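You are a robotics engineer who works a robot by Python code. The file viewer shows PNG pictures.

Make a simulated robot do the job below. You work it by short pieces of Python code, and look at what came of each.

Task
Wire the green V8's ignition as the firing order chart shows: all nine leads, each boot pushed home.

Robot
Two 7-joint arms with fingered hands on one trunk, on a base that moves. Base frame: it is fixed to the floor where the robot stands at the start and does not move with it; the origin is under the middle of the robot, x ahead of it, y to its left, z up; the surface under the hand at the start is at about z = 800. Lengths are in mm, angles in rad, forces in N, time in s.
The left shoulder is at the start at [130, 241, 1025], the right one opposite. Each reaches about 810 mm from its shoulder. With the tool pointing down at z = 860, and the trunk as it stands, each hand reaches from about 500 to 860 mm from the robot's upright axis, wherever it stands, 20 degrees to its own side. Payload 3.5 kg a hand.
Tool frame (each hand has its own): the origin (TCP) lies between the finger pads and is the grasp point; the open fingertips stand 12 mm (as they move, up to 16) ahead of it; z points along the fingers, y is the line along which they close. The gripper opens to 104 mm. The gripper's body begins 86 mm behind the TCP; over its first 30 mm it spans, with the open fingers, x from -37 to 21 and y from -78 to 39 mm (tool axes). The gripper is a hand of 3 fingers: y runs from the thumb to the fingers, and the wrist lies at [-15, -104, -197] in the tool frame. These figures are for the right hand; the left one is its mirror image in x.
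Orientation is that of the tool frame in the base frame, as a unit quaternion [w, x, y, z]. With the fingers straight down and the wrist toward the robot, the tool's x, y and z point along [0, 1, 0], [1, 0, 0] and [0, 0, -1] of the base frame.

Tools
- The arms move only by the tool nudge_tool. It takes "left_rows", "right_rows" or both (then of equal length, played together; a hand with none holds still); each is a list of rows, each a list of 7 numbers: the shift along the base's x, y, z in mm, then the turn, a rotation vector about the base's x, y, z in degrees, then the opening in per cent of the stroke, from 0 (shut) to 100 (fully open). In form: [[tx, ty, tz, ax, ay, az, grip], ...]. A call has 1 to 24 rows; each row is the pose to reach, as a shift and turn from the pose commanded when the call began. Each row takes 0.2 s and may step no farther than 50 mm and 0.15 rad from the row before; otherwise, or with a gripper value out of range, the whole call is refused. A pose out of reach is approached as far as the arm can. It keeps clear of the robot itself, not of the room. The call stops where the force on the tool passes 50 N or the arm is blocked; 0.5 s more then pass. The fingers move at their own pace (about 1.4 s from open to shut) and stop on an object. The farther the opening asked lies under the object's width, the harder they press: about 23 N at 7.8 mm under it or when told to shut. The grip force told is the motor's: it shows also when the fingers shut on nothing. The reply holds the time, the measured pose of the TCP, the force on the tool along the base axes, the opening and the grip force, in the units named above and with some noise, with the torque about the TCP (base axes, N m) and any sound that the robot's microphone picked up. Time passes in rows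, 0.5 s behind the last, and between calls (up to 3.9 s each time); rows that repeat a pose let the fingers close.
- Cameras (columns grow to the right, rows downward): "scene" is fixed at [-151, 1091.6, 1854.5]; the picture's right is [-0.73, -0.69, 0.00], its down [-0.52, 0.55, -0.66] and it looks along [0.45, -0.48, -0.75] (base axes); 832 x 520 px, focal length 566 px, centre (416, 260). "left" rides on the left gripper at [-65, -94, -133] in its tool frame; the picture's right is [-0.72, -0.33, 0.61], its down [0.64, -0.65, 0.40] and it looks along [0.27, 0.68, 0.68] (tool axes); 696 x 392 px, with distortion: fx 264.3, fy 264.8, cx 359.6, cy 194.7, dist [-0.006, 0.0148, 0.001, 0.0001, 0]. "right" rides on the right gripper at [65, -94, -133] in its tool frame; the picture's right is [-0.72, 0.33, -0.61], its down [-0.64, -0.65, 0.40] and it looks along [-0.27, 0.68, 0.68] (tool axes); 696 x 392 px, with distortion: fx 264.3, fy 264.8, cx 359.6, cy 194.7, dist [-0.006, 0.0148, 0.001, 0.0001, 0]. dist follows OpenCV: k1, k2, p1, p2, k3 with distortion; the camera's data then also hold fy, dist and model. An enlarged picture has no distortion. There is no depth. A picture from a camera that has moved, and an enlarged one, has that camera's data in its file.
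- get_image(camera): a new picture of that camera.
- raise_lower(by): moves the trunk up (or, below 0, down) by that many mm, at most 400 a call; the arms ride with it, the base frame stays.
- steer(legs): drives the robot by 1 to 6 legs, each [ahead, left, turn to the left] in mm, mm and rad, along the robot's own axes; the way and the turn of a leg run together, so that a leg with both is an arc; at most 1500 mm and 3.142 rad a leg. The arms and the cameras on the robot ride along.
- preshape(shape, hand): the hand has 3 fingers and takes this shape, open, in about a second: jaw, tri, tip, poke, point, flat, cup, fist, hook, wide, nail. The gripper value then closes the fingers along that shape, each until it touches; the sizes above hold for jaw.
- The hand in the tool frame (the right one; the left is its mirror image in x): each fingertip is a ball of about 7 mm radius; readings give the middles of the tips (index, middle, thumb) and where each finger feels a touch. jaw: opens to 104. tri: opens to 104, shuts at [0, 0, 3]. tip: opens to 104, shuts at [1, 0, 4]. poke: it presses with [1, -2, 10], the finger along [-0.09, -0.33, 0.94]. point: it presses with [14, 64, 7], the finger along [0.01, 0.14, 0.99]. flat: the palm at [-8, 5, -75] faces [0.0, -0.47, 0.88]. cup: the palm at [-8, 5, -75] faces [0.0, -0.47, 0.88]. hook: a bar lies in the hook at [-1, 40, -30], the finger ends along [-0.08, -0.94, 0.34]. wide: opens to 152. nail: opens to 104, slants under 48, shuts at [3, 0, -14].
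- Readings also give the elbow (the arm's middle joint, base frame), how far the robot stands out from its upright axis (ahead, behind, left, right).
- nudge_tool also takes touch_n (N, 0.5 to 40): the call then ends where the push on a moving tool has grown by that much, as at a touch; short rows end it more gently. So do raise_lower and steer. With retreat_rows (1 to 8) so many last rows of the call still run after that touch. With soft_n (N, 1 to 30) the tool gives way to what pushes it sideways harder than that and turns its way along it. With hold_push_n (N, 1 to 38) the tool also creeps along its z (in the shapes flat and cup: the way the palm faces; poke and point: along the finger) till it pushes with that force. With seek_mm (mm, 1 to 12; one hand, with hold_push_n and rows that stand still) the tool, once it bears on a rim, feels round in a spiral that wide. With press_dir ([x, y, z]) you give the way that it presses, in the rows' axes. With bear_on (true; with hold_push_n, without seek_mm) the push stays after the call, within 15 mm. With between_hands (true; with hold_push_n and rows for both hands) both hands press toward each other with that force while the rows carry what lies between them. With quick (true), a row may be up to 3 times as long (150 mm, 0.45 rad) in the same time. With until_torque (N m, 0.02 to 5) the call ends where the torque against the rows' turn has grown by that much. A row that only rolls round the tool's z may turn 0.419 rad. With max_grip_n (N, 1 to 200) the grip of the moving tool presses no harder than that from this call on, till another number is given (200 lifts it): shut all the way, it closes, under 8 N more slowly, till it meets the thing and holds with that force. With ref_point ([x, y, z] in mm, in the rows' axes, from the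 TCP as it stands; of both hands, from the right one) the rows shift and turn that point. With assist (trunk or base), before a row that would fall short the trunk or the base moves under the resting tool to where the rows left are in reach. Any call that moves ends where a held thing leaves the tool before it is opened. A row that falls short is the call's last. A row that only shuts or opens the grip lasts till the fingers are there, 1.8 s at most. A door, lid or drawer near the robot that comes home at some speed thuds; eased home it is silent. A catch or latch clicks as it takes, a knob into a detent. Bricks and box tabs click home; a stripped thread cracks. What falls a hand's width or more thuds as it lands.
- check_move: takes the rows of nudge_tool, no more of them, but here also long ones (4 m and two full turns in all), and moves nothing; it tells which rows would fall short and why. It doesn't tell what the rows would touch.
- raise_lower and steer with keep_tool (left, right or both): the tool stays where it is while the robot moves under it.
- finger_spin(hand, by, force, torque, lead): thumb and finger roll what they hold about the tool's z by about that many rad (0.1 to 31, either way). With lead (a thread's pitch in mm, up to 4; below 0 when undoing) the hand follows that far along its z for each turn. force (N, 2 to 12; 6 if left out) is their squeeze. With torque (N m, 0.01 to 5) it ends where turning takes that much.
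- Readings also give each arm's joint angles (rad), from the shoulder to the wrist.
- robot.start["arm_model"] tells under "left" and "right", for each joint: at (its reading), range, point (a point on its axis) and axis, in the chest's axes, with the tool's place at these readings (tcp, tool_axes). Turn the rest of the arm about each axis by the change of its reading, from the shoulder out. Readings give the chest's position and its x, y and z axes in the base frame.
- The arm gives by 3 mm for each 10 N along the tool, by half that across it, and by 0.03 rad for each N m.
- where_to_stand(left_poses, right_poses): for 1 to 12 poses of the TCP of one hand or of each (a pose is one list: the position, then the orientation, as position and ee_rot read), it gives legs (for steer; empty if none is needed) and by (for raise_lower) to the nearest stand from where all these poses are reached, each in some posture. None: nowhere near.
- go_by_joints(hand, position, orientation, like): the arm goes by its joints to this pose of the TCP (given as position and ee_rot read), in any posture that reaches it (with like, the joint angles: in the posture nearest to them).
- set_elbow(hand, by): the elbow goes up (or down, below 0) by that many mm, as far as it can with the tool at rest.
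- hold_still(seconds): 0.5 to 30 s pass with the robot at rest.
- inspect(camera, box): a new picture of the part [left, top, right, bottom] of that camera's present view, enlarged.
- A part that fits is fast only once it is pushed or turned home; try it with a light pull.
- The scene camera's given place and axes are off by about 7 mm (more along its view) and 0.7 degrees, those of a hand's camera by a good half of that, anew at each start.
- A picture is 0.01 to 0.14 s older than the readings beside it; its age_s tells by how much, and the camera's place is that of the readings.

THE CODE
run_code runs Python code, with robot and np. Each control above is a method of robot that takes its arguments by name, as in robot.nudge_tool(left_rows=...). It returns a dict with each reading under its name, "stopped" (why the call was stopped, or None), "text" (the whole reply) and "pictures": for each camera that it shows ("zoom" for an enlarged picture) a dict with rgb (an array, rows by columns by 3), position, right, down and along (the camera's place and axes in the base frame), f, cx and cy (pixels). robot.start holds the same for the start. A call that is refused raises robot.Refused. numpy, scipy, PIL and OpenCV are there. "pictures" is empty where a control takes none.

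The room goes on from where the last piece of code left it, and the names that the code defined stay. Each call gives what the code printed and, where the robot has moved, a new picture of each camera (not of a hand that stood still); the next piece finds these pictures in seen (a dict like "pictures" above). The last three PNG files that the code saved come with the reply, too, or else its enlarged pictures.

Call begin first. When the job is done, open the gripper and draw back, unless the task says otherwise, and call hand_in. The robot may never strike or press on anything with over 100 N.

Request:
begin()

```text
The code runs in /workdir/runs/start0.
time_s: 0.0
left_position: [422.5, 367.0, 980.7]
left_ee_rot: [-0.001, 0.708, 0.707, 0.0]
left_contact_force: [0.9, -0.2, -0.3]
left_wrist_torque: [-0.01, -0.02, 0.01]
left_grip_width: 103.7
left_grip_force: 0.1
left_shape: jaw
left_fingertips: [[-6.1, 58.4, 3.2], [11.0, 58.9, 3.2], [0.0, -59.2, 1.9]]
left_joint angles: [0.771, 1.386, 0.325, 2.337, 1.532, -1.792, 0.716]
left_elbow: [174.8, 540.5, 994.0]
right_position: [541.8, 28.1, 1082.4]
right_ee_rot: [0.0, 0.708, 0.707, 0.0]
right_contact_force: [0.2, 0.0, 0.7]
right_wrist_torque: [-0.02, 0.02, 0.0]
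right_grip_width: 103.7
right_grip_force: 0.0
right_shape: jaw
right_fingertips: [[5.8, 57.7, 3.1], [-10.7, 59.1, 3.3], [0.1, -59.0, 2.1]]
right_joint angles: [2.183, 0.016, -1.04, 1.443, 1.117, -2.011, 1.23]
right_elbow: [413.6, -220.7, 1129.5]
trunk travel left (down, up): [-125.0, 629.0]
robot x, y, heading: [4.4, -4.0, 0.0]
stands out: [618.0, 240.0, 610.0, 305.0]
chest position: [110.8, -0.0, 1031.1]
chest axes: [[0.9513, 0.0, -0.3082], [0.0, 1.0, 0.0], [0.3082, 0.0, 0.9513]]
at 0 s; pictures: scene, right, left
```

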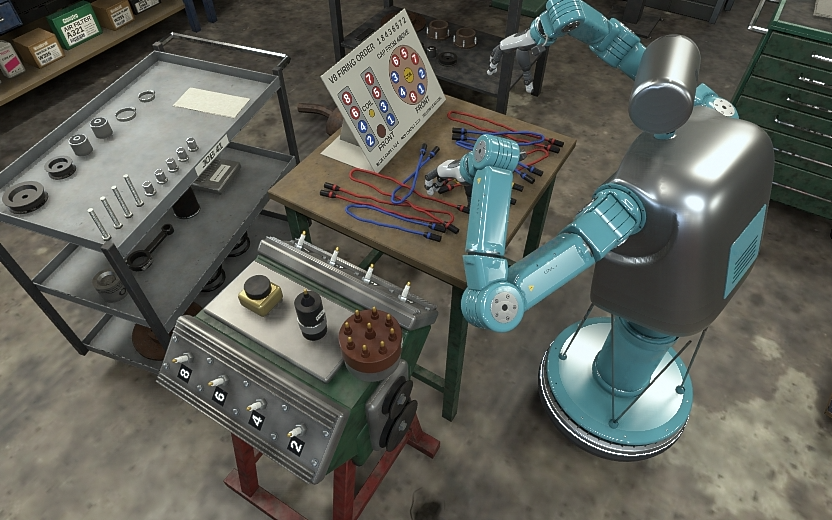

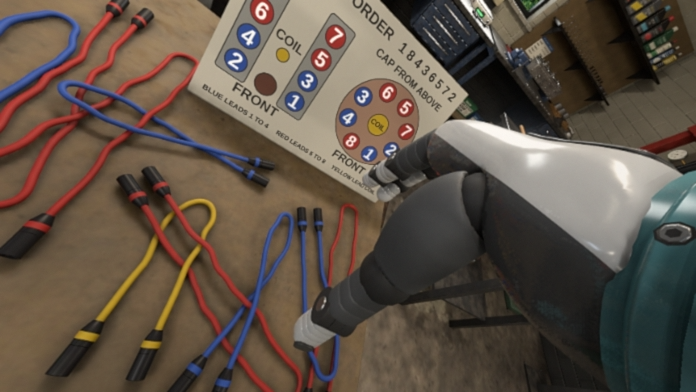

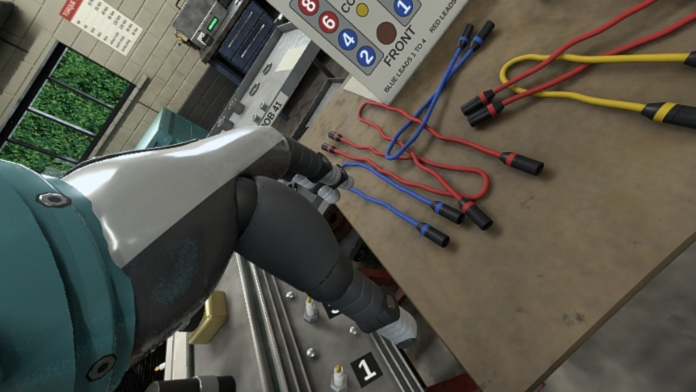

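```python
import numpy as np, cv2, json, time
from PIL import Image
print(robot.start.keys())
print(json.dumps(robot.start['arm_model'],default=lambda o:o.tolist() if hasattr(o,'tolist') else str(o)))
for k,p in robot.start['pictures'].items():
    print(k,{a:b for a,b in p.items() if a!='rgb'})
r=robot.inspect(camera='scene',box=[310,0,470,180])
r2=robot.inspect(camera='scene',box=[140,220,450,490])
r3=robot.inspect(camera='scene',box=[290,90,590,270])
print(r['text'])
```

```text
dict_keys(['stopped', 'text', 'time_s', 'left_position', 'left_ee_rot', 'left_contact_force', 'left_wrist_torque', 'left_grip_width', 'left_grip_force', 'left_shape', 'left_fingertips', 'left_joint angles', 'left_elbow', 'right_position', 'right_ee_rot', 'right_contact_force', 'right_wrist_torque', 'right_grip_width', 'right_grip_force', 'right_shape', 'right_fingertips', 'right_joint angles', 'right_elbow', 'trunk travel left (down, up)', 'robot x, y, heading', 'stands out', 'chest position', 'chest axes', 'pictures', 'arm_model'])
{"left": {"at": [0.77196, 1.38614, 0.32498, 2.33734, 1.53188, -1.79315, 0.71524], "range": [[-1.15192, 2.96706], [-0.40143, 2.56563], [-2.56563, 2.56563], [0.03491, 2.51327], [-2.86234, 2.86234], [-2.00713, 2.00713], [-3.00197, 3.00197]], "point": [[20.0, 173.5, 0.0], [20.0, 240.5, 0.0], [31.6, 329.5, -11.9], [71.9, 538.7, -14.2], [105.3, 503.2, 65.7], [151.2, 382.1, 203.8], [196.2, 382.1, 172.2]], "axis": [[0.0, -1.0, 0.0], [0.7166, 0.0, 0.6975], [-0.1281, -0.983, 0.1316], [0.8786, -0.174, -0.4448], [-0.2426, 0.6396, -0.7294], [-0.3768, -0.755, -0.5366], [-0.8184, 0.0001, 0.5746]], "slides": [false, false, false, false, false, false, false], "tcp": [311.3, 367.0, 48.3], "tool_axes": [[0.0, 1.0, -0.0001], [0.9514, 0.0001, 0.3078], [0.3078, -0.0001, -0.9514]]}, "right":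 {"at": [2.18358, 0.01571, -1.03987, 1.44339, 1.11771, -2.00992, 1.23011], "range": [[-1.15192, 2.96706], [-0.40143, 2.56563], [-2.56563, 2.56563], [0.03491, 2.51327], [-2.86234, 2.86234], [-2.00713, 2.00713], [-3.00197, 3.00197]], "point": [[20.0, -173.5, 0.0], [20.0, -240.5, 0.0], [94.0, -241.9, 52.0], [258.6, -220.5, 185.6], [267.5, -148.1, 244.2], [234.5, 13.4, 337.3], [279.5, 13.4, 305.7]], "axis": [[0.0, -1.0, 0.0], [0.5752, 0.0, -0.818], [0.8179, -0.0158, 0.5751], [-0.5025, -0.5063, 0.7008], [-0.174, 0.8532, 0.4916], [0.5415, -0.3341, 0.7715], [0.8184, -0.0004, -0.5746]], "slides": [false, false, false, false, false, false, false], "tcp": [394.6, 28.5, 181.8], "tool_axes": [[0.0003, 1.0, -0.0003], [0.9514, -0.0002, 0.3078], [0.3078, -0.0004, -0.9514]]}}
scene {'position': array([-151. , 1091.6, 1854.5]), 'right': array([-0.7259, -0.6878,  0.    ]), 'down': array([-0.5174,  0.546 , -0.6589]), 'along': array([ 0.4532, -0.4783, -0.7522]), 'f': 566.3, 'cx': 416.0, 'cy': 260.0, 'age_s': 0.098}
right {'position': array([ 447.1,   92.5, 1214.3]), 'right': array([ 0.3245, -0.7198,  0.6137]), 'down': array([-0.6537, -0.6396, -0.4044]), 'along': array([ 0.6836, -0.2699, -0.6781]), 'f': 264.3, 'cx': 359.6, 'cy': 194.7, 'fy': 264.8, 'dist': array([-0.006 ,  0.0148,  0.001 ,  0.0001,  0.    ]), 'model': 'radial', 'age_s': 0.093}
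left {'position': array([ 328.4,  301.5, 1114.3]), 'right': array([-0.3266, -0.7193, -0.6133]), 'down': array([-0.6532,  0.6407, -0.4036]), 'along': array([ 0.6831,  0.2688, -0.679 ]), 'f': 264.3, 'cx': 359.6, 'cy': 194.7, 'fy': 264.8, 'dist': array([-0.006 ,  0.0148,  0.001 ,  0.0001,  0.    ]), 'model': 'radial', 'age_s': 0.09}
2.89 times; it has an f, cx and cy of its own
at 0 s; pictures: 002_zoom.png, 003_zoom.png, 004_zoom.png
```

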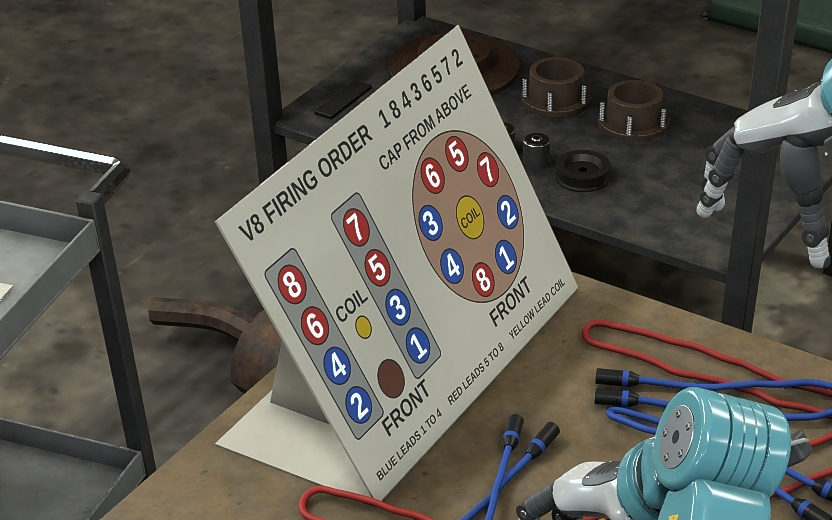

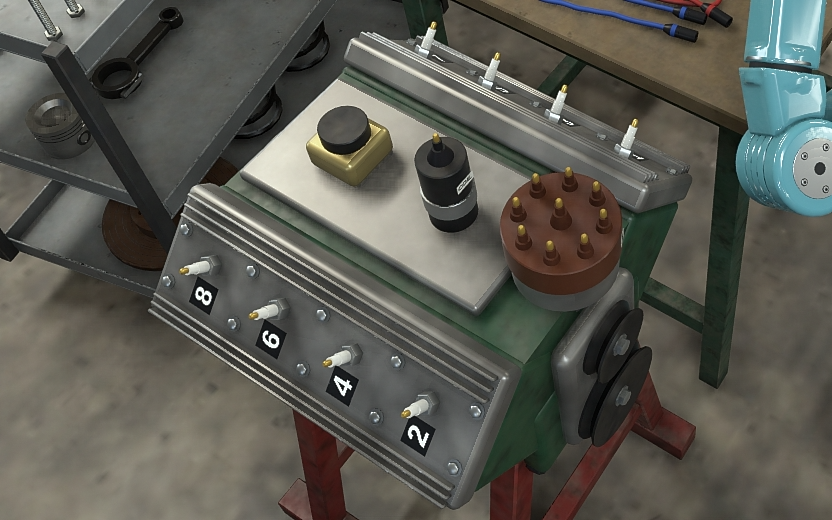

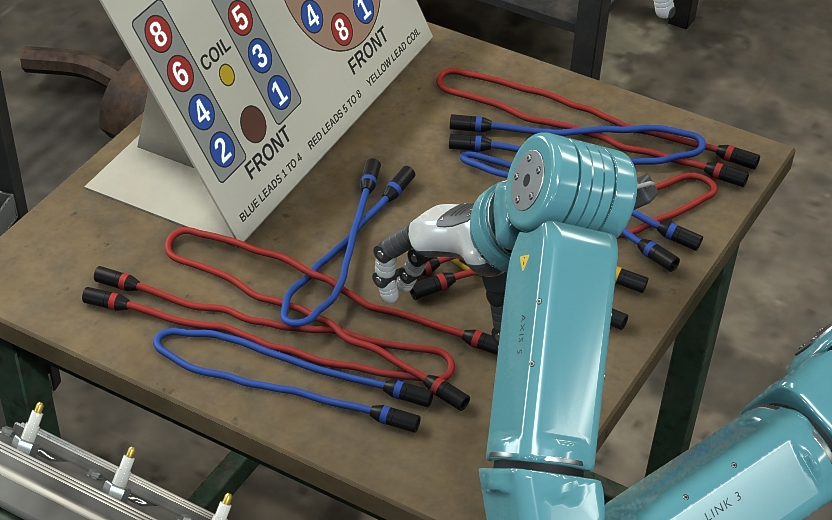

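```python
lib = r'''
import numpy as np, cv2, json, time
from PIL import Image
from scipy.spatial.transform import Rotation as Rot
np.set_printoptions(precision=1,suppress=True,linewidth=170)
def q2R(q): return Rot.from_quat([q[1],q[2],q[3],q[0]]).as_matrix()
def R2q(R):
    x,y,z,w=Rot.from_matrix(R).as_quat(); return [float(w),float(x),float(y),float(z)]
def unit(v): v=np.array(v,float); return v/np.linalg.norm(v)
def Kd(p):
    K=np.array([[p['f'],0,p['cx']],[0,p.get('fy',p['f']),p['cy']],[0,0,1.]])
    d=np.array(p['dist'],float) if 'dist' in p and p['dist'] is not None else np.zeros(5)
    return K,d
def camR(p): return np.array([p['right'],p['down'],p['along']],float).T
def ray(p,u,v):
    K,d=Kd(p)
    x,y=cv2.undistortPoints(np.array([[[u,v]]],float),K,d)[0,0]
    return np.array(p['position'],float),unit(camR(p)@np.array([x,y,1]))
def onz(p,u,v,z):
    o,d=ray(p,u,v); return o+d*(z-o[2])/d[2]
def proj(p,X):
    X=np.atleast_2d(np.array(X,float)); K,d=Kd(p)
    Xc=(X-np.array(p['position']))@camR(p)
    uv,_=cv2.projectPoints(Xc,np.zeros(3),np.zeros(3),K,d)
    return uv[:,0,:].squeeze()
def tri(rays):
    A=np.zeros((3,3));b=np.zeros(3)
    for o,d in rays:
        M=np.eye(3)-np.outer(d,d);A+=M;b+=M@o
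    X=np.linalg.solve(A,b)
    return X,[float(np.linalg.norm(np.cross(X-o,d))) for o,d in rays]
def save(im,name): Image.fromarray(np.ascontiguousarray(im)).save(name)
def ortho(p,x0,x1,y0,y1,z,s=1.5,grid=50):
    # picture: up = +x, left = +y
    W=int((y1-y0)*s);H=int((x1-x0)*s)
    yy=y1-(np.arange(W)+.5)/s; xx=x1-(np.arange(H)+.5)/s
    Y,X=np.meshgrid(yy,xx)
    P=np.stack([X.ravel(),Y.ravel(),np.full(X.size,float(z))],1)
    Xc=(P-np.array(p['position']))@camR(p)
    K,d=Kd(p); zc=np.maximum(Xc[:,2],1e-3); a=Xc[:,0]/zc;b=Xc[:,1]/zc;r2=np.minimum(a*a+b*b,9)
    f=1+d[0]*r2+d[1]*r2*r2
    u=K[0,0]*(a*f+2*d[2]*a*b+d[3]*(r2+2*a*a))+K[0,2]; v=K[1,1]*(b*f+d[2]*(r2+2*b*b)+2*d[3]*a*b)+K[1,2]
    im=cv2.remap(p['rgb'],u.reshape(H,W).astype(np.float32),v.reshape(H,W).astype(np.float32),cv2.INTER_CUBIC).copy()
    if grid:
        ov=im.copy()
        for x in range(int(np.ceil(x0/grid))*grid,int(x1)+1,grid):
            r=int((x1-x)*s);cv2.line(ov,(0,r),(W,r),(255,255,255),1);cv2.putText(im,str(x),(2,r-2),0,.4,(255,255,0),1);cv2.putText(ov,str(x),(2,r-2),0,.4,(255,255,0),1)
        for y in range(int(np.ceil(y0/grid))*grid,int(y1)+1,grid):
            c=int((y1-y)*s);cv2.line(ov,(c,0),(c,H),(255,255,255),1);cv2.putText(im,str(y),(c+2,12),0,.4,(0,255,255),1);cv2.putText(ov,str(y),(c+2,12),0,.4,(0,255,255),1)
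        im=cv2.addWeighted(im,.75,ov,.25,0)
    return im
'''
open('lib.py','w').write(lib); exec(lib)
P0=robot.start['pictures']
save(ortho(P0['right'],350,1100,-350,550,800,s=1.2),'o1.png')
save(ortho(P0['scene'],350,1100,-350,550,800,s=1.2),'o2.png')
z=robot.inspect(camera='right',box=[180,0,480,210])
save(z['pictures']['zoom']['rgb'],'o3.png')
print(z.keys()); print({a:b for a,b in z['pictures']['zoom'].items() if a!='rgb'})
```

```text
dict_keys(['stopped', 'text', '1.86 times; it has an f, cx and cy of its own', 'pictures'])
{'position': array([ 447.1,   92.5, 1214.3]), 'right': array([ 0.3, -0.7,  0.6]), 'down': array([-0.7, -0.6, -0.4]), 'along': array([ 0.7, -0.3, -0.7]), 'f': 490.7, 'cx': 402.7, 'cy': 361.1, 'age_s': 0.093}
at 0 s; pictures: o1.png, o2.png, o3.png
```

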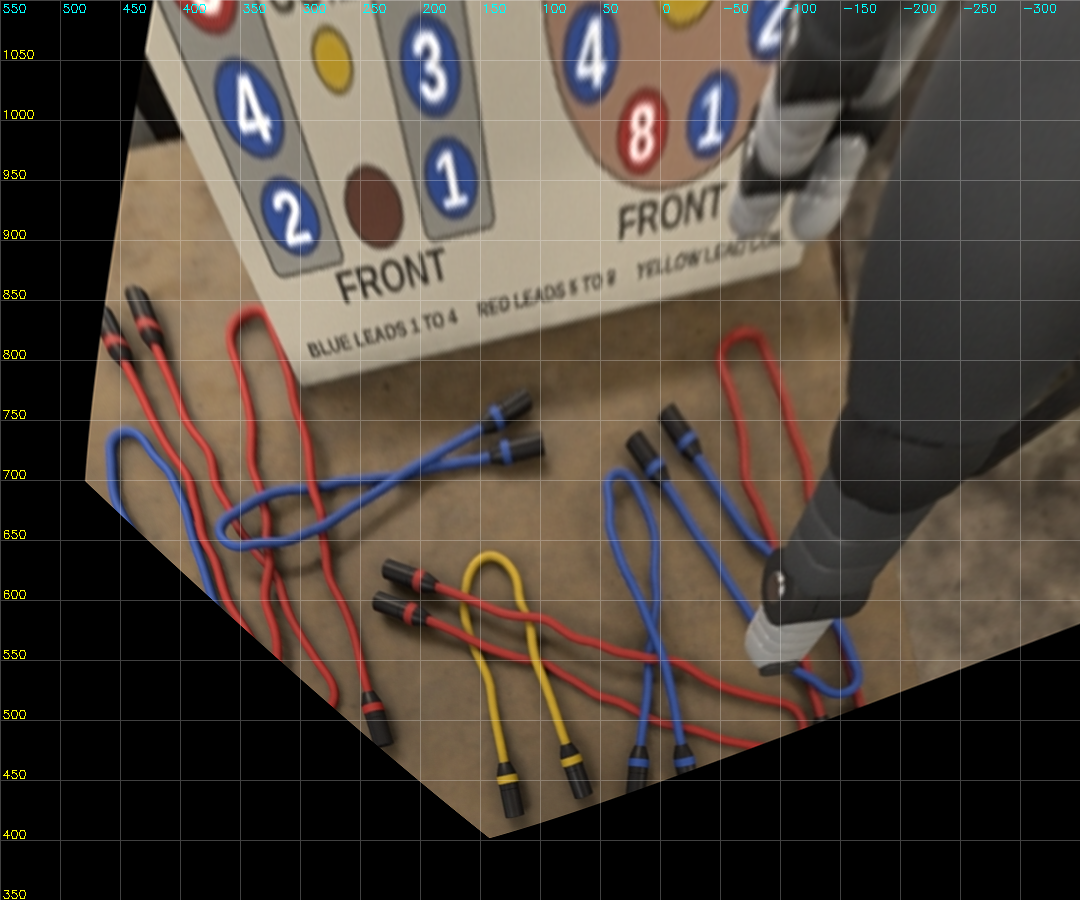

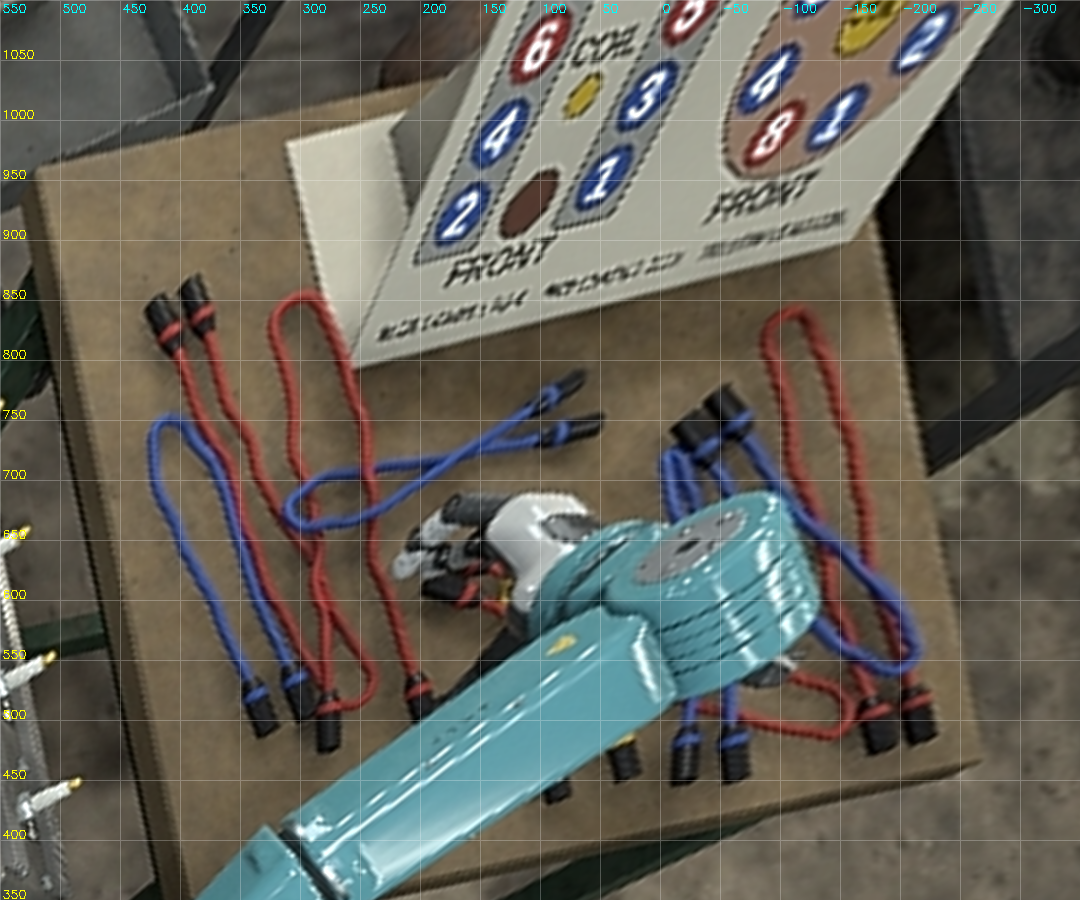

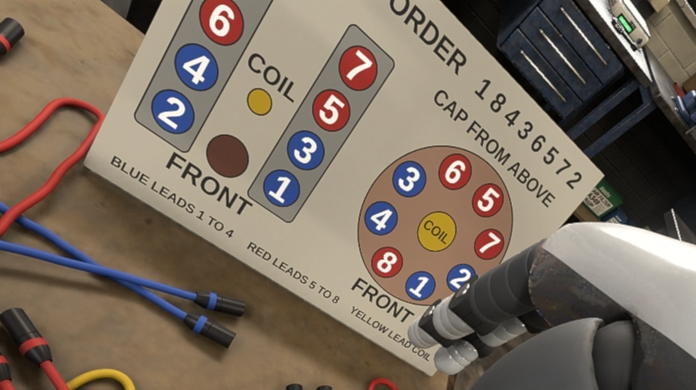

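```python
zc=r['pictures']['zoom']
H=cv2.getPerspectiveTransform(np.float32([[217,222],[459,25],[578,288],[381,500]]),np.float32([[0,0],[840,0],[840,600],[0,600]]))
save(cv2.warpPerspective(zc['rgb'],H,(840,600),flags=cv2.INTER_CUBIC),'chart.png')
# chart's front-left corner
print(tri([ray(P0['right'],188,90),ray(P0['left'],384,103)]))
print(tri([ray(P0['right'],188,90),ray(P0['left'],384,103),ray(zc,381,500)]))
# red boot band
print(tri([ray(P0['right'],38,226),ray(P0['left'],511,160)]))
print(tri([ray(P0['right'],88,336),ray(P0['left'],664,112)]))
print(tri([ray(P0['right'],257,162),ray(P0['left'],463,41)]))
ze=r2['pictures']['zoom']
for z in (850,900,950,1000):
    print(z,onz(ze,559,204,z),onz(ze,436,137,z),onz(ze,634,122,z),onz(ze,404,415,z))
```

```text
(array([767.8, 290.5, 814.9]), [1.8159260538381798, 1.8159260538381554])
(array([758. , 285.9, 828.1]), [3.393484866523278, 7.1027550788506675, 6.922398021857929])
(array([507.1, 232.6, 815.9]), [1.1119933850293644, 1.111993385029332])
(array([451. , 124.8, 817. ]), [0.1938895595182347, 0.19388955951811163])
(array([740.9, 132.8, 813.6]), [1.3731940204764, 1.3731940204762785])
850 [397.8 657.8 850. ] [570.7 691.6 850. ] [418.5 516.4 850. ] [327.9 929.2 850. ]
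900 [370.5 679.4 900. ] [534.8 711.5 900. ] [390.1 545.  900. ] [304.  937.3 900. ]
950 [343.1 701.  950. ] [498.9 731.4 950. ] [361.8 573.6 950. ] [280.2 945.4 950. ]
1000 [ 315.8  722.6 1000. ] [ 463.   751.4 1000. ] [ 333.4  602.3 1000. ] [ 256.3  953.5 1000. ]
at 0 s; pictures: chart.png
```

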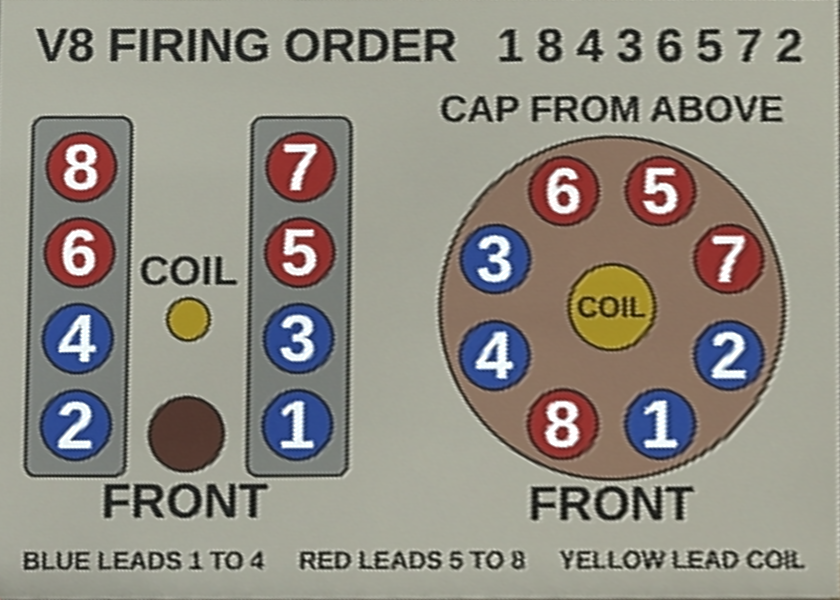

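```python
lib2 = r'''
S={}
def upd(r):
    for k,v in r.items():
        if k not in('pictures','text','arm_model'): S[k]=v
    return r
GR={'left':100.,'right':100.}
def pose(h): return np.array(S[h+'_position'],float),q2R(S[h+'_ee_rot'])
def brief(r,hs=('left','right')):
    s='stop=%s'%r.get('stopped')
    for h in hs:
        if h+'_position' in r:
            s+=' | %s p=%s F=%s w=%.1f g=%.1f'%(h[0],np.round(r[h+'_position'],1).tolist(),r[h+'_contact_force'],r[h+'_grip_width'],r[h+'_grip_force'])
    ex=[l for l in r['text'].split('\n') if not l.startswith(('left_','right_','time_s','trunk travel','robot x','stands out','chest ','at '))]
    if ex: s+=' || '+' / '.join(ex)
    print(s)
def mkrows(h,p=None,R=None,g=None,step=40,astep=7.5,n=None):
    p0,R0=pose(h)
    d=np.zeros(3) if p is None else np.array(p,float)-p0
    rv=np.zeros(3) if R is None else np.degrees(Rot.from_matrix(R@R0.T).as_rotvec())
    if n is None: n=max(1,int(np.ceil(max(np.linalg.norm(d)/step,np.linalg.norm(rv)/astep))))
    g=GR[h] if g is None else g
    return [[*map(float,d*(i+1)/n),*map(float,rv*(i+1)/n),float(g)] for i in range(n)]
def nud(quiet=False,**kw):
    r=upd(robot.nudge_tool(**kw))
    hs=[h for h in('left','right') if h+'_rows' in kw]
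    for h in hs: GR[h]=kw[h+'_rows'][-1][6]
    if not quiet or r.get('stopped'): brief(r,hs)
    return r
def move(h,p=None,R=None,g=None,step=40,astep=7.5,quiet=False,**kw):
    if p is None: p=pose(h)[0]
    for it in range(8):
        rows=mkrows(h,p,R,g,step,astep)
        r=nud(quiet=quiet,**{h+'_rows':rows[:24]},**kw)
        if len(rows)<=24 or r.get('stopped'): break
    return r
def move2(pl=None,Rl=None,pr=None,Rr=None,gl=None,gr=None,step=40,astep=7.5,quiet=False,**kw):
    if pl is None: pl=pose('left')[0]
    if pr is None: pr=pose('right')[0]
    for it in range(8):
        n=max(len(mkrows('left',pl,Rl,gl,step,astep)),len(mkrows('right',pr,Rr,gr,step,astep)))
        r=nud(quiet=quiet,left_rows=mkrows('left',pl,Rl,gl,n=n)[:24],right_rows=mkrows('right',pr,Rr,gr,n=n)[:24],**kw)
        if n<=24 or r.get('stopped'): break
    return r
def rot(ax,deg): return Rot.from_rotvec(unit(ax)*np.radians(deg)).as_matrix()
RD=np.array([[0,1,0],[1,0,0],[0,0,-1.]]).T
def img(c): return robot.get_image(camera=c)['pictures'][c]
def zoom(c,box): return robot.inspect(camera=c,box=[int(round(b)) for b in box])['pictures']['zoom']
'''
open('lib2.py','w').write(lib2); exec(lib2)
upd(robot.start)
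move('left',[422,367,1130])
r=move('left',[330,560,1150],rot([0,0,1],30)@RD)
print(r['text'])
```

```text
stop=None | l p=[420.8, 368.9, 1130.5] F=[0.1, 0.2, -0.5] w=103.7 g=0.0 || left joints allow a turn about the tool's z of: [1.92, -1.571]
stop=None | l p=[330.9, 558.4, 1150.8] F=[-0.3, -0.2, -0.8] w=103.7 g=0.0 || left joints allow a turn about the tool's z of: [1.396, -1.571]
time_s: 3.0
left_position: [330.9, 558.4, 1150.8]
left_ee_rot: [0.001, 0.499, 0.867, -0.001]
left_contact_force: [-0.3, -0.2, -0.8]
left_wrist_torque: [-0.01, 0.0, 0.0]
left_grip_width: 103.7
left_grip_force: 0.0
left_shape: jaw
left_fingertips: [[-6.1, 58.4, 3.2], [11.0, 58.9, 3.2], [0.0, -59.2, 1.9]]
left_joint angles: [1.145, 2.093, -0.054, 1.635, 1.789, -1.749, 0.41]
left_elbow: [40.0, 503.0, 1147.1]
right_position: [542.0, 28.0, 1082.2]
right_ee_rot: [0.0, 0.708, 0.707, 0.0]
right_contact_force: [-0.1, -0.1, -0.1]
right_wrist_torque: [0.03, 0.0, -0.03]
right_grip_width: 103.7
right_grip_force: 0.1
right_shape: jaw
right_fingertips: [[5.8, 57.7, 3.1], [-10.7, 59.1, 3.3], [0.1, -59.0, 2.1]]
right_joint angles: [2.183, 0.016, -1.04, 1.443, 1.117, -2.011, 1.23]
right_elbow: [414.7, -218.0, 1128.3]
left joints allow a turn about the tool's z of: [1.396, -1.571]
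trunk travel left (down, up): [-125.0, 629.0]
robot x, y, heading: [4.4, -4.0, 0.0]
stands out: [619.0, 240.0, 613.0, 305.0]
chest position: [111.1, -1.6, 1029.7]
chest axes: [[0.9512, 0.0, -0.3086], [0.0, 1.0, 0.0001], [0.3086, -0.0001, 0.9512]]
at 3 s; pictures: scene, left
```

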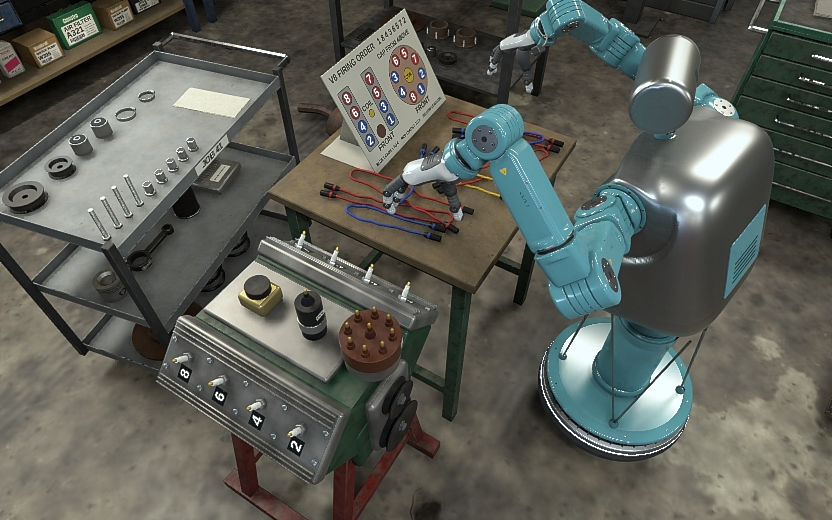

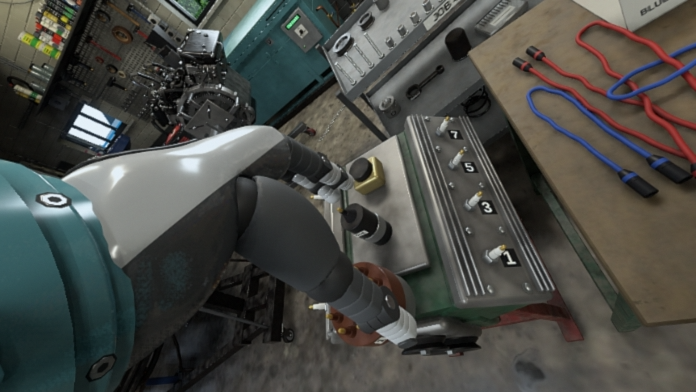

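```python
VL=[]
def snap(c,boxes=()):
    r=upd(robot.hold_still(seconds=0.5))
    p=img(c)
    d=dict(full=p,zooms=[zoom(c,b) for b in boxes],pose=pose(c),base=S['robot x, y, heading'])
    return d
v=snap('left',[[280,100,560,380]]);VL.append(v)
z=v['zooms'][0];save(z['rgb'],'a.png');print(z['rgb'].shape)
p=v['full']
for a,b in [((502,248),(634,122)),((481,194),(564,87)),((464,150),(498,55)),((449,118),(434,25)),((341,211),(436,137))]:
    print(tri([ray(p,*a),ray(ze,*b)]))
move('left',[260,760,1150],rot([0,0,1],30)@RD)
```

```text
(390, 696, 3)
(array([404. , 529.5, 873.2]), [1.2105933882074864, 1.2105933882077258])
(array([499.3, 547.6, 870.9]), [4.103267555398329, 4.103267555398447])
(array([598.1, 565.9, 866.6]), [4.0653791472998835, 4.065379147299991])
(array([693.3, 587.9, 864.5]), [6.510865517770776, 6.5108655177707])
(array([466.2, 746.8, 986.6]), [5.1587207266455115, 5.158720726645486])
stop=None | l p=[257.5, 759.7, 1150.7] F=[-2.2, -0.7, 0.0] w=103.7 g=0.1 || left joints allow a turn about the tool's z of: [0.0, -1.92]
at 5 s; pictures: scene, left, a.png
```

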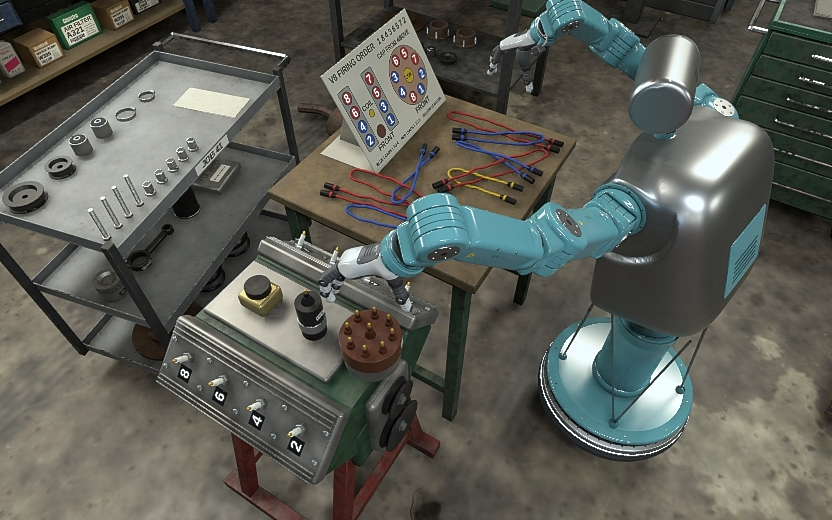

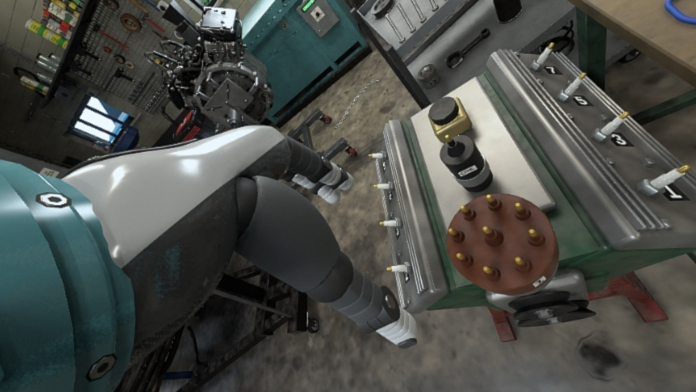

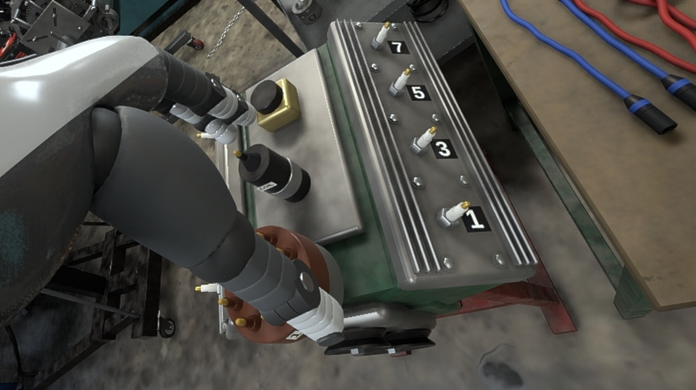

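```python
v=snap('left',[[400,175,610,295],[590,100,696,205],[350,130,460,300],[400,90,520,200],[510,30,650,150]]);VL.append(v)
save(v['zooms'][0]['rgb'],'a.png');save(v['zooms'][1]['rgb'],'b.png')
zt=zoom('scene',[300,100,580,250]);save(zt['rgb'],'c.png')
```

```text
at 6 s; pictures: scene, a.png, b.png, c.png
```

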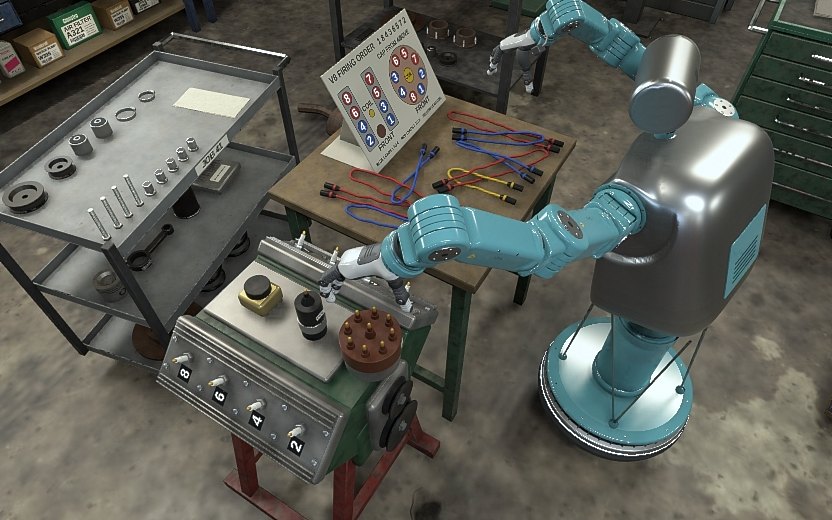

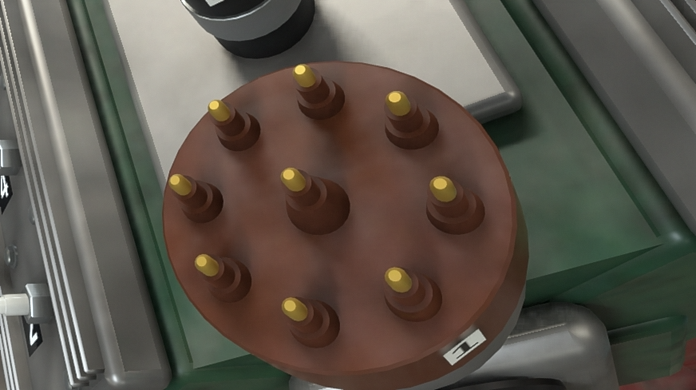

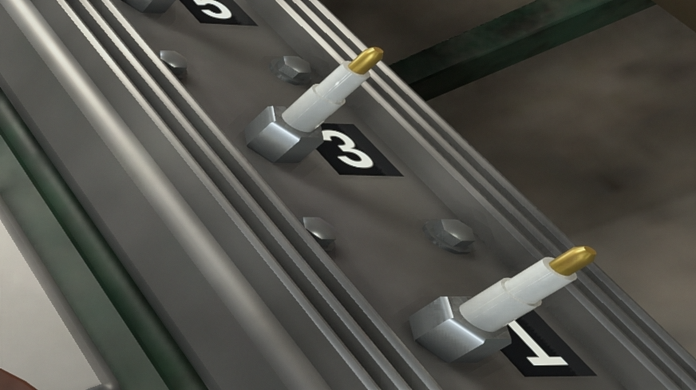

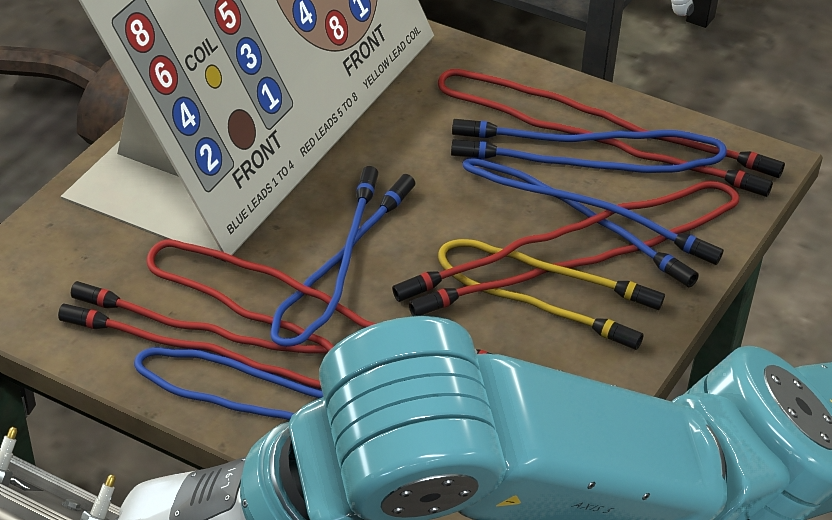

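```python
move('left',[300,700,1120],rot([0,0,1],70)@RD)
p=img('left')
print(proj(p,[[325,715,985],[466,747,987],[404,529,873]]))
```

```text
stop=None | l p=[300.3, 700.0, 1119.4] F=[0.6, -0.7, 0.9] w=103.7 g=0.0 || left joints allow a turn about the tool's z of: [1.396, -1.571]
[[448.3 256.4]
 [497.3 134.6]
 [777.5 354.3]]
at 7 s; pictures: scene, left
```

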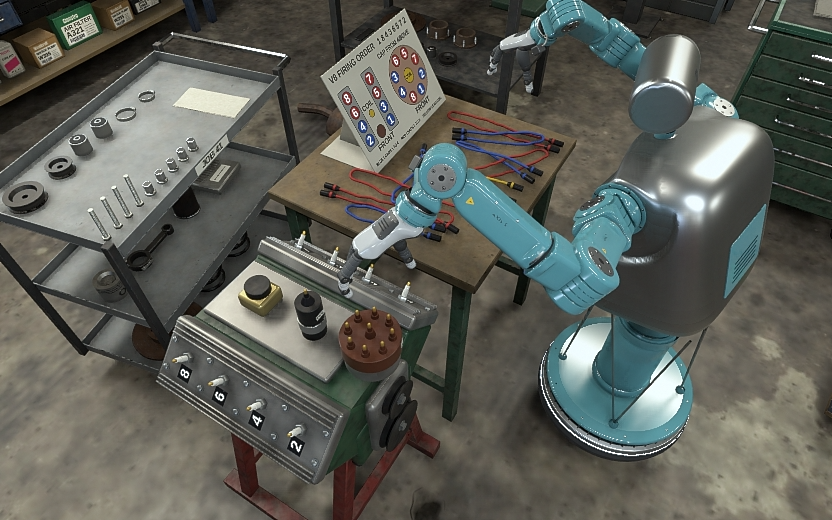

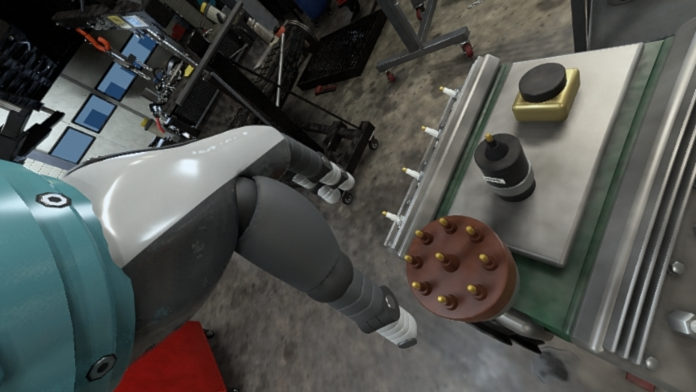

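```python
v=snap('left',[[355,205,565,325],[370,70,560,230]]);VL.append(v)
def gold(p,minA=15):
    hsv=cv2.cvtColor(p['rgb'],cv2.COLOR_RGB2HSV)
    m=((hsv[...,0]>=17)&(hsv[...,0]<=32)&(hsv[...,1]>110)&(hsv[...,2]>80)).astype(np.uint8)
    m=cv2.morphologyEx(m,cv2.MORPH_CLOSE,np.ones((3,3)))
    n,lab,st,c=cv2.connectedComponentsWithStats(m)
    return [(c[i,0],c[i,1],st[i,4]) for i in range(1,n) if st[i,4]>=minA]
for vv in VL:
    for z in vv['zooms']:
        print(np.array(gold(z)).tolist().__len__(), [tuple(np.round(g,1).tolist()) for g in gold(z)])
save(v['zooms'][0]['rgb'],'a.png');save(v['zooms'][1]['rgb'],'b.png');save(VL[1]['zooms'][2]['rgb'],'c.png')
```

```text
6 [(289.6, 100.1, 107.0), (432.8, 129.8, 25.0), (237.0, 153.1, 22.0), (465.6, 204.6, 34.0), (223.0, 301.3, 41.0), (239.5, 321.4, 66.0)]
9 [(303.6, 74.9, 388.0), (397.7, 102.8, 457.0), (218.6, 110.2, 325.0), (292.6, 178.9, 421.0), (179.5, 184.0, 340.0), (442.7, 188.4, 520.0), (206.1, 264.7, 376.0), (397.8, 279.3, 495.0), (294.1, 308.8, 439.0)]
2 [(366.1, 60.0, 502.0), (573.0, 259.8, 813.0)]
14 [(447.6, 18.3, 152.0), (270.8, 59.4, 24.0), (282.5, 130.3, 28.0), (543.9, 155.8, 196.0), (610.4, 175.4, 225.0), (484.0, 180.9, 162.0), (296.2, 215.1, 55.0), (536.1, 229.3, 209.0), (456.4, 232.9, 173.0), (642.3, 235.7, 255.0), (475.2, 289.8, 190.0), (610.7, 300.3, 250.0), (537.4, 321.0, 222.0), (313.4, 319.4, 68.0)]
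6 [(324.7, 109.7, 358.0), (377.6, 99.4, 105.0), (308.4, 170.7, 350.0), (34.6, 234.1, 68.0), (52.1, 343.6, 95.0), (455.6, 380.9, 375.0)]
3 [(262.3, 54.6, 179.0), (363.1, 152.3, 211.0), (495.5, 279.5, 375.0)]
10 [(103.3, 27.3, 111.0), (292.4, 53.2, 399.0), (379.8, 80.4, 461.0), (214.5, 92.5, 352.0), (280.8, 166.2, 453.0), (424.0, 171.2, 531.0), (179.5, 173.1, 358.0), (204.9, 259.8, 429.0), (385.0, 271.0, 543.0), (288.4, 305.8, 493.0)]
11 [(594.8, 75.8, 402.0), (290.7, 46.4, 55.0), (565.9, 74.0, 277.0), (489.1, 80.3, 145.0), (547.5, 101.0, 16.0), (247.1, 142.7, 47.0), (406.1, 164.4, 228.0), (201.5, 243.5, 51.0), (152.2, 349.1, 65.0), (293.8, 368.2, 234.0), (358.3, 385.4, 145.0)]
at 8 s; pictures: scene, a.png, b.png, c.png
```

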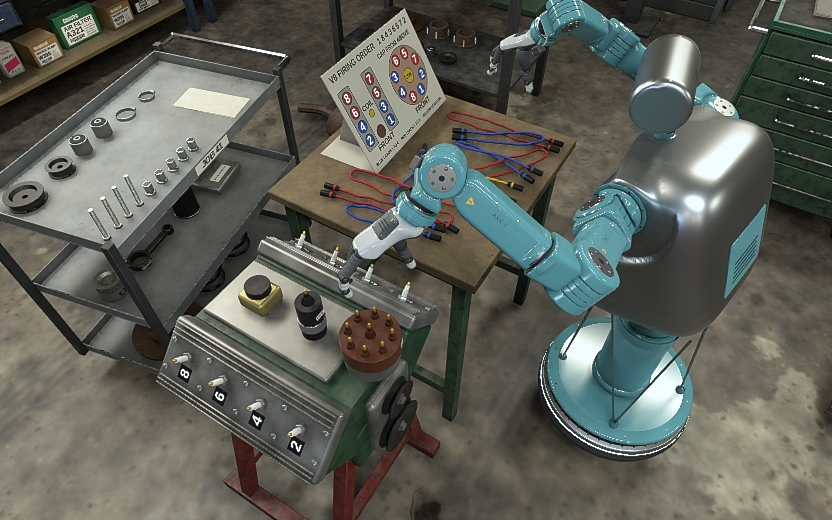

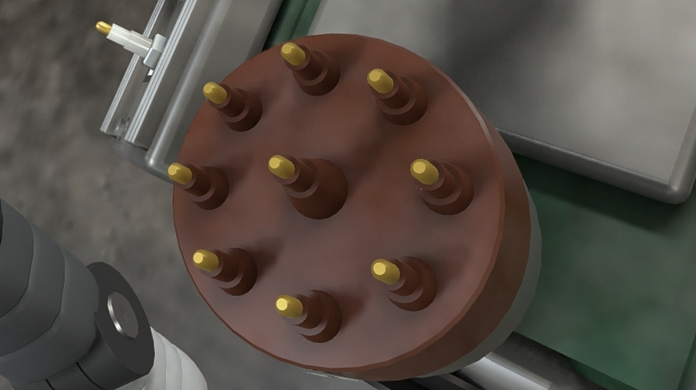

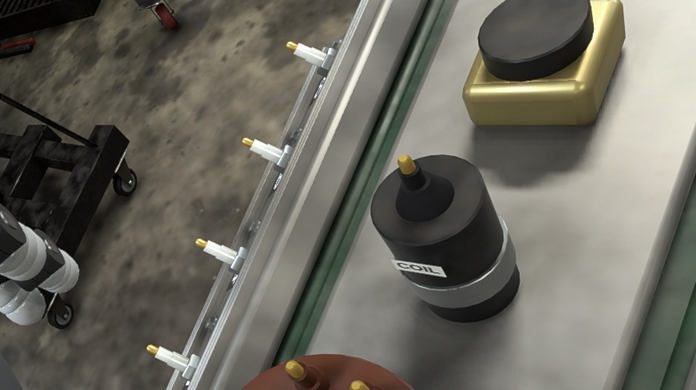

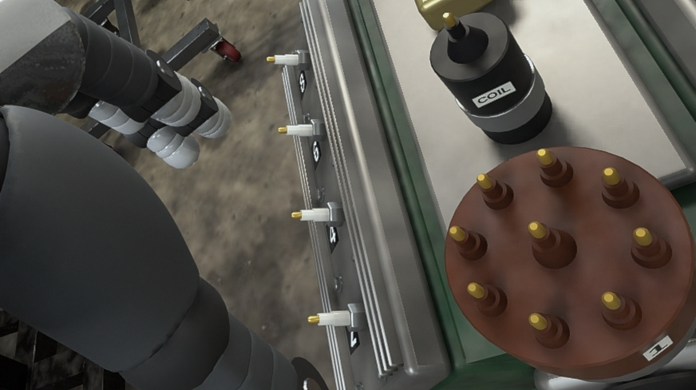

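```python
A=VL[1]['zooms'][0];B=VL[2]['zooms'][0]
ca={'1':(397.8,279.3),'2':(442.7,188.4),'7':(397.7,102.8),'5':(303.6,74.9),'6':(218.6,110.2),'3':(179.5,184),'4':(206.1,264.7),'8':(294.1,308.8),'C':(292.6,178.9)}
cb={'1':(288.4,305.8),'2':(385,271),'7':(424,171.2),'5':(379.8,80.4),'6':(292.4,53.2),'3':(214.5,92.5),'4':(179.5,173.1),'8':(204.9,259.8),'C':(280.8,166.2)}
CP={}
for k in ca:
    X,e=tri([ray(A,*ca[k]),ray(B,*cb[k])]);CP[k]=X;print(k,X,np.round(e,2))
c=np.mean([CP[k] for k in '12756348'],0);print(c)
for k in '12756348': d=CP[k]-c;print(k,np.hypot(*d[:2]).round(1),np.degrees(np.arctan2(d[1],d[0])).round(1))
print('base centre',tri([ray(A,318,205),ray(B,319,188)]))
A2=VL[1]['zooms'][2];B2=VL[2]['zooms'][1]
print('coil',tri([ray(A2,447.6,18.3),ray(B2,406.1,164.4)]))
for a,b in [((270.8,59.4),(290.7,46.4)),((282.5,130.3),(247.1,142.7)),((296.2,215.1),(201.5,243.5)),((313.4,319.4),(152.2,349.1))]:
    print(tri([ray(A2,*a),ray(B2,*b)]))
print('2 base',tri([ray(A2,351,318),ray(B2,187,364)]))
Z0=VL[0]['zooms'][0];A1=VL[1]['zooms'][1]
print('1',tri([ray(Z0,465.6,204.6),ray(A1,573,259.8)]))
print('3',tri([ray(Z0,432.8,129.8),ray(A1,366.1,60)]))
print('1 base',tri([ray(Z0,447,217),ray(A1,472,318)]))
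print('3 base',tri([ray(Z0,419,146),ray(A1,293,122)]))
```

```text
1 [285.7 698.2 977.5] [0.3 0.3]
2 [312.5 681.1 977.9] [0.3 0.3]
7 [343.5 687.9 978.3] [0.3 0.3]
5 [360.5 714.7 978.5] [0.3 0.3]
6 [353.6 745.9 978.1] [0.4 0.4]
3 [326.9 762.9 977.9] [0.1 0.1]
4 [295.8 756.2 977.4] [0.2 0.2]
8 [278.7 729.3 977.6] [0.3 0.3]
C [319.7 722.  985.7] [0.3 0.3]
[319.7 722.  977.9]
1 41.5 -145.0
2 41.6 -99.9
7 41.6 -55.1
5 41.5 -10.1
6 41.5 35.1
3 41.5 80.0
4 41.7 124.9
8 41.6 169.9
base centre (array([320.1, 721.7, 954.7]), [0.2622998010535348, 0.26229980105358053])
coil (array([460.4, 753. , 987.8]), [0.36421822417897265, 0.36421822417902616])
(array([598.2, 987.2, 862.9]), [0.5257655690048075, 0.5257655690047708])
(array([505.6, 967.6, 860.9]), [0.33081523386394707, 0.33081523386379386])
(array([412.7, 948.2, 858.5]), [0.004105509775084936, 0.004105509775101206])
(array([318.5, 927.5, 858.3]), [0.3035507904651145, 0.3035507904652301])
2 base (array([323.7, 906.6, 835.9]), [1.4482305840293817, 1.4482305840293215])
1 (array([412.2, 530.9, 845.3]), [0.2366156285404683, 0.23661562854043236])
3 (array([509.3, 552.5, 845.8]), [0.17762957727601558, 0.17762957727585912])
1 base (array([404.7, 554.6, 830.6]), [0.13086999977496844, 0.13086999977509894])
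3 base (array([499.6, 575.5, 831. ]), [0.8442447705846073, 0.8442447705847157])
at 8 s; pictures: none, as the robot has not moved
```

```python
lib3=r'''
AM=robot.start['arm_model']
def chestT(s=None):
    s=s or S
    return np.array(s['chest position'],float),np.array(s['chest axes'],float).T
class Arm:
    def __init__(s,h):
        m=AM[h];s.q0=np.array(m['at']);s.lim=np.array(m['range']);s.pt=np.array(m['point'],float);s.ax=np.array([unit(a) for a in m['axis']])
        s.tcp=np.array(m['tcp'],float);s.R0=np.array(m['tool_axes'],float).T
        s.K=[np.array([[0,-a[2],a[1]],[a[2],0,-a[0]],[-a[1],a[0],0]]) for a in s.ax];s.K2=[k@k for k in s.K]
    def fk(s,q,ch):
        R=ch[1].copy();t=ch[0].copy();pts=[];axs=[]
        for i in range(7):
            pts.append(R@s.pt[i]+t);axs.append(R@s.ax[i])
            d=q[i]-s.q0[i];Ri=np.eye(3)+np.sin(d)*s.K[i]+(1-np.cos(d))*s.K2[i]
            t=R@(s.pt[i]-Ri@s.pt[i])+t;R=R@Ri
        return R@s.tcp+t,R@s.R0,np.array(pts),np.array(axs)
    def ik(s,p,R,q,ch,it=60,mid=0.0,mg=0.03):
        q=np.array(q,float);c=s.lim.mean(1);w=(s.lim[:,1]-s.lim[:,0])/2
        for k in range(it):
            pp,RR,pts,axs=s.fk(q,ch)
            e=np.r_[(p-pp)/300,Rot.from_matrix(R@RR.T).as_rotvec()]
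            if np.linalg.norm(e)<1e-3 and (mid==0 or k>25): break
            J=np.vstack([np.cross(axs,pp-pts).T/300,axs.T])
            Ji=J.T@np.linalg.inv(J@J.T+2e-3*np.eye(6))
            dq=Ji@e
            if mid and k<it-15: dq+=(np.eye(7)-np.linalg.pinv(J)@J)@(-mid*((q-c)/w)**3)
            n=np.abs(dq).max()
            if n>.4:dq*=.4/n
            q=np.clip(q+dq,s.lim[:,0]+mg,s.lim[:,1]-mg)
        pp,RR,pts,axs=s.fk(q,ch)
        return q,float(np.linalg.norm(p-pp)+300*np.linalg.norm(Rot.from_matrix(R@RR.T).as_rotvec()))
    def margin(s,q): return float(np.minimum(q-s.lim[:,0],s.lim[:,1]-q).min())
ARM={h:Arm(h) for h in('left','right')}
'''
open('lib3.py','w').write(lib3); exec(lib3)
for h in ARM:
    p_,R_,pts,axs=ARM[h].fk(S[h+'_joint angles'],chestT());print(p_,pose(h)[0],np.degrees(Rot.from_matrix(R_@pose(h)[1].T).as_rotvec()),pts[3],S[h+'_elbow'],(pts[5]-p_)@R_)
move('left',[400,500,1120],rot([0,0,1],20)@RD)
move('left',[560,250,1000],RD,g=19)
p=img('right');print(proj(p,pose('left')[0]))
```

```text
[ 301.8  698.7 1117.6] [ 300.8  699.8 1119.7] [ 0.  -0.1  0. ] [  48.7  501.1 1152.6] [47.1, 503.5, 1152.3] [  15.1 -104.5 -197.2]
[ 542.5   27.  1081.4] [ 541.7   28.1 1082.4] [ 0. -0.  0.] [ 413.9 -222.1 1126.9] [413.2, -222.3, 1123.7] [ -15.2 -104.4 -197.2]
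stop=None | l p=[401.8, 499.9, 1118.2] F=[-0.3, -0.6, -0.5] w=103.7 g=0.1 || left joints allow a turn about the tool's z of: [1.745, -1.745]
stop=None | l p=[557.2, 248.6, 1001.2] F=[0.2, -0.2, -0.1] w=19.2 g=0.0 || left joints allow a turn about the tool's z of: [2.269, -1.222]
[43.2 64.1]
at 12 s; pictures: scene, left
```

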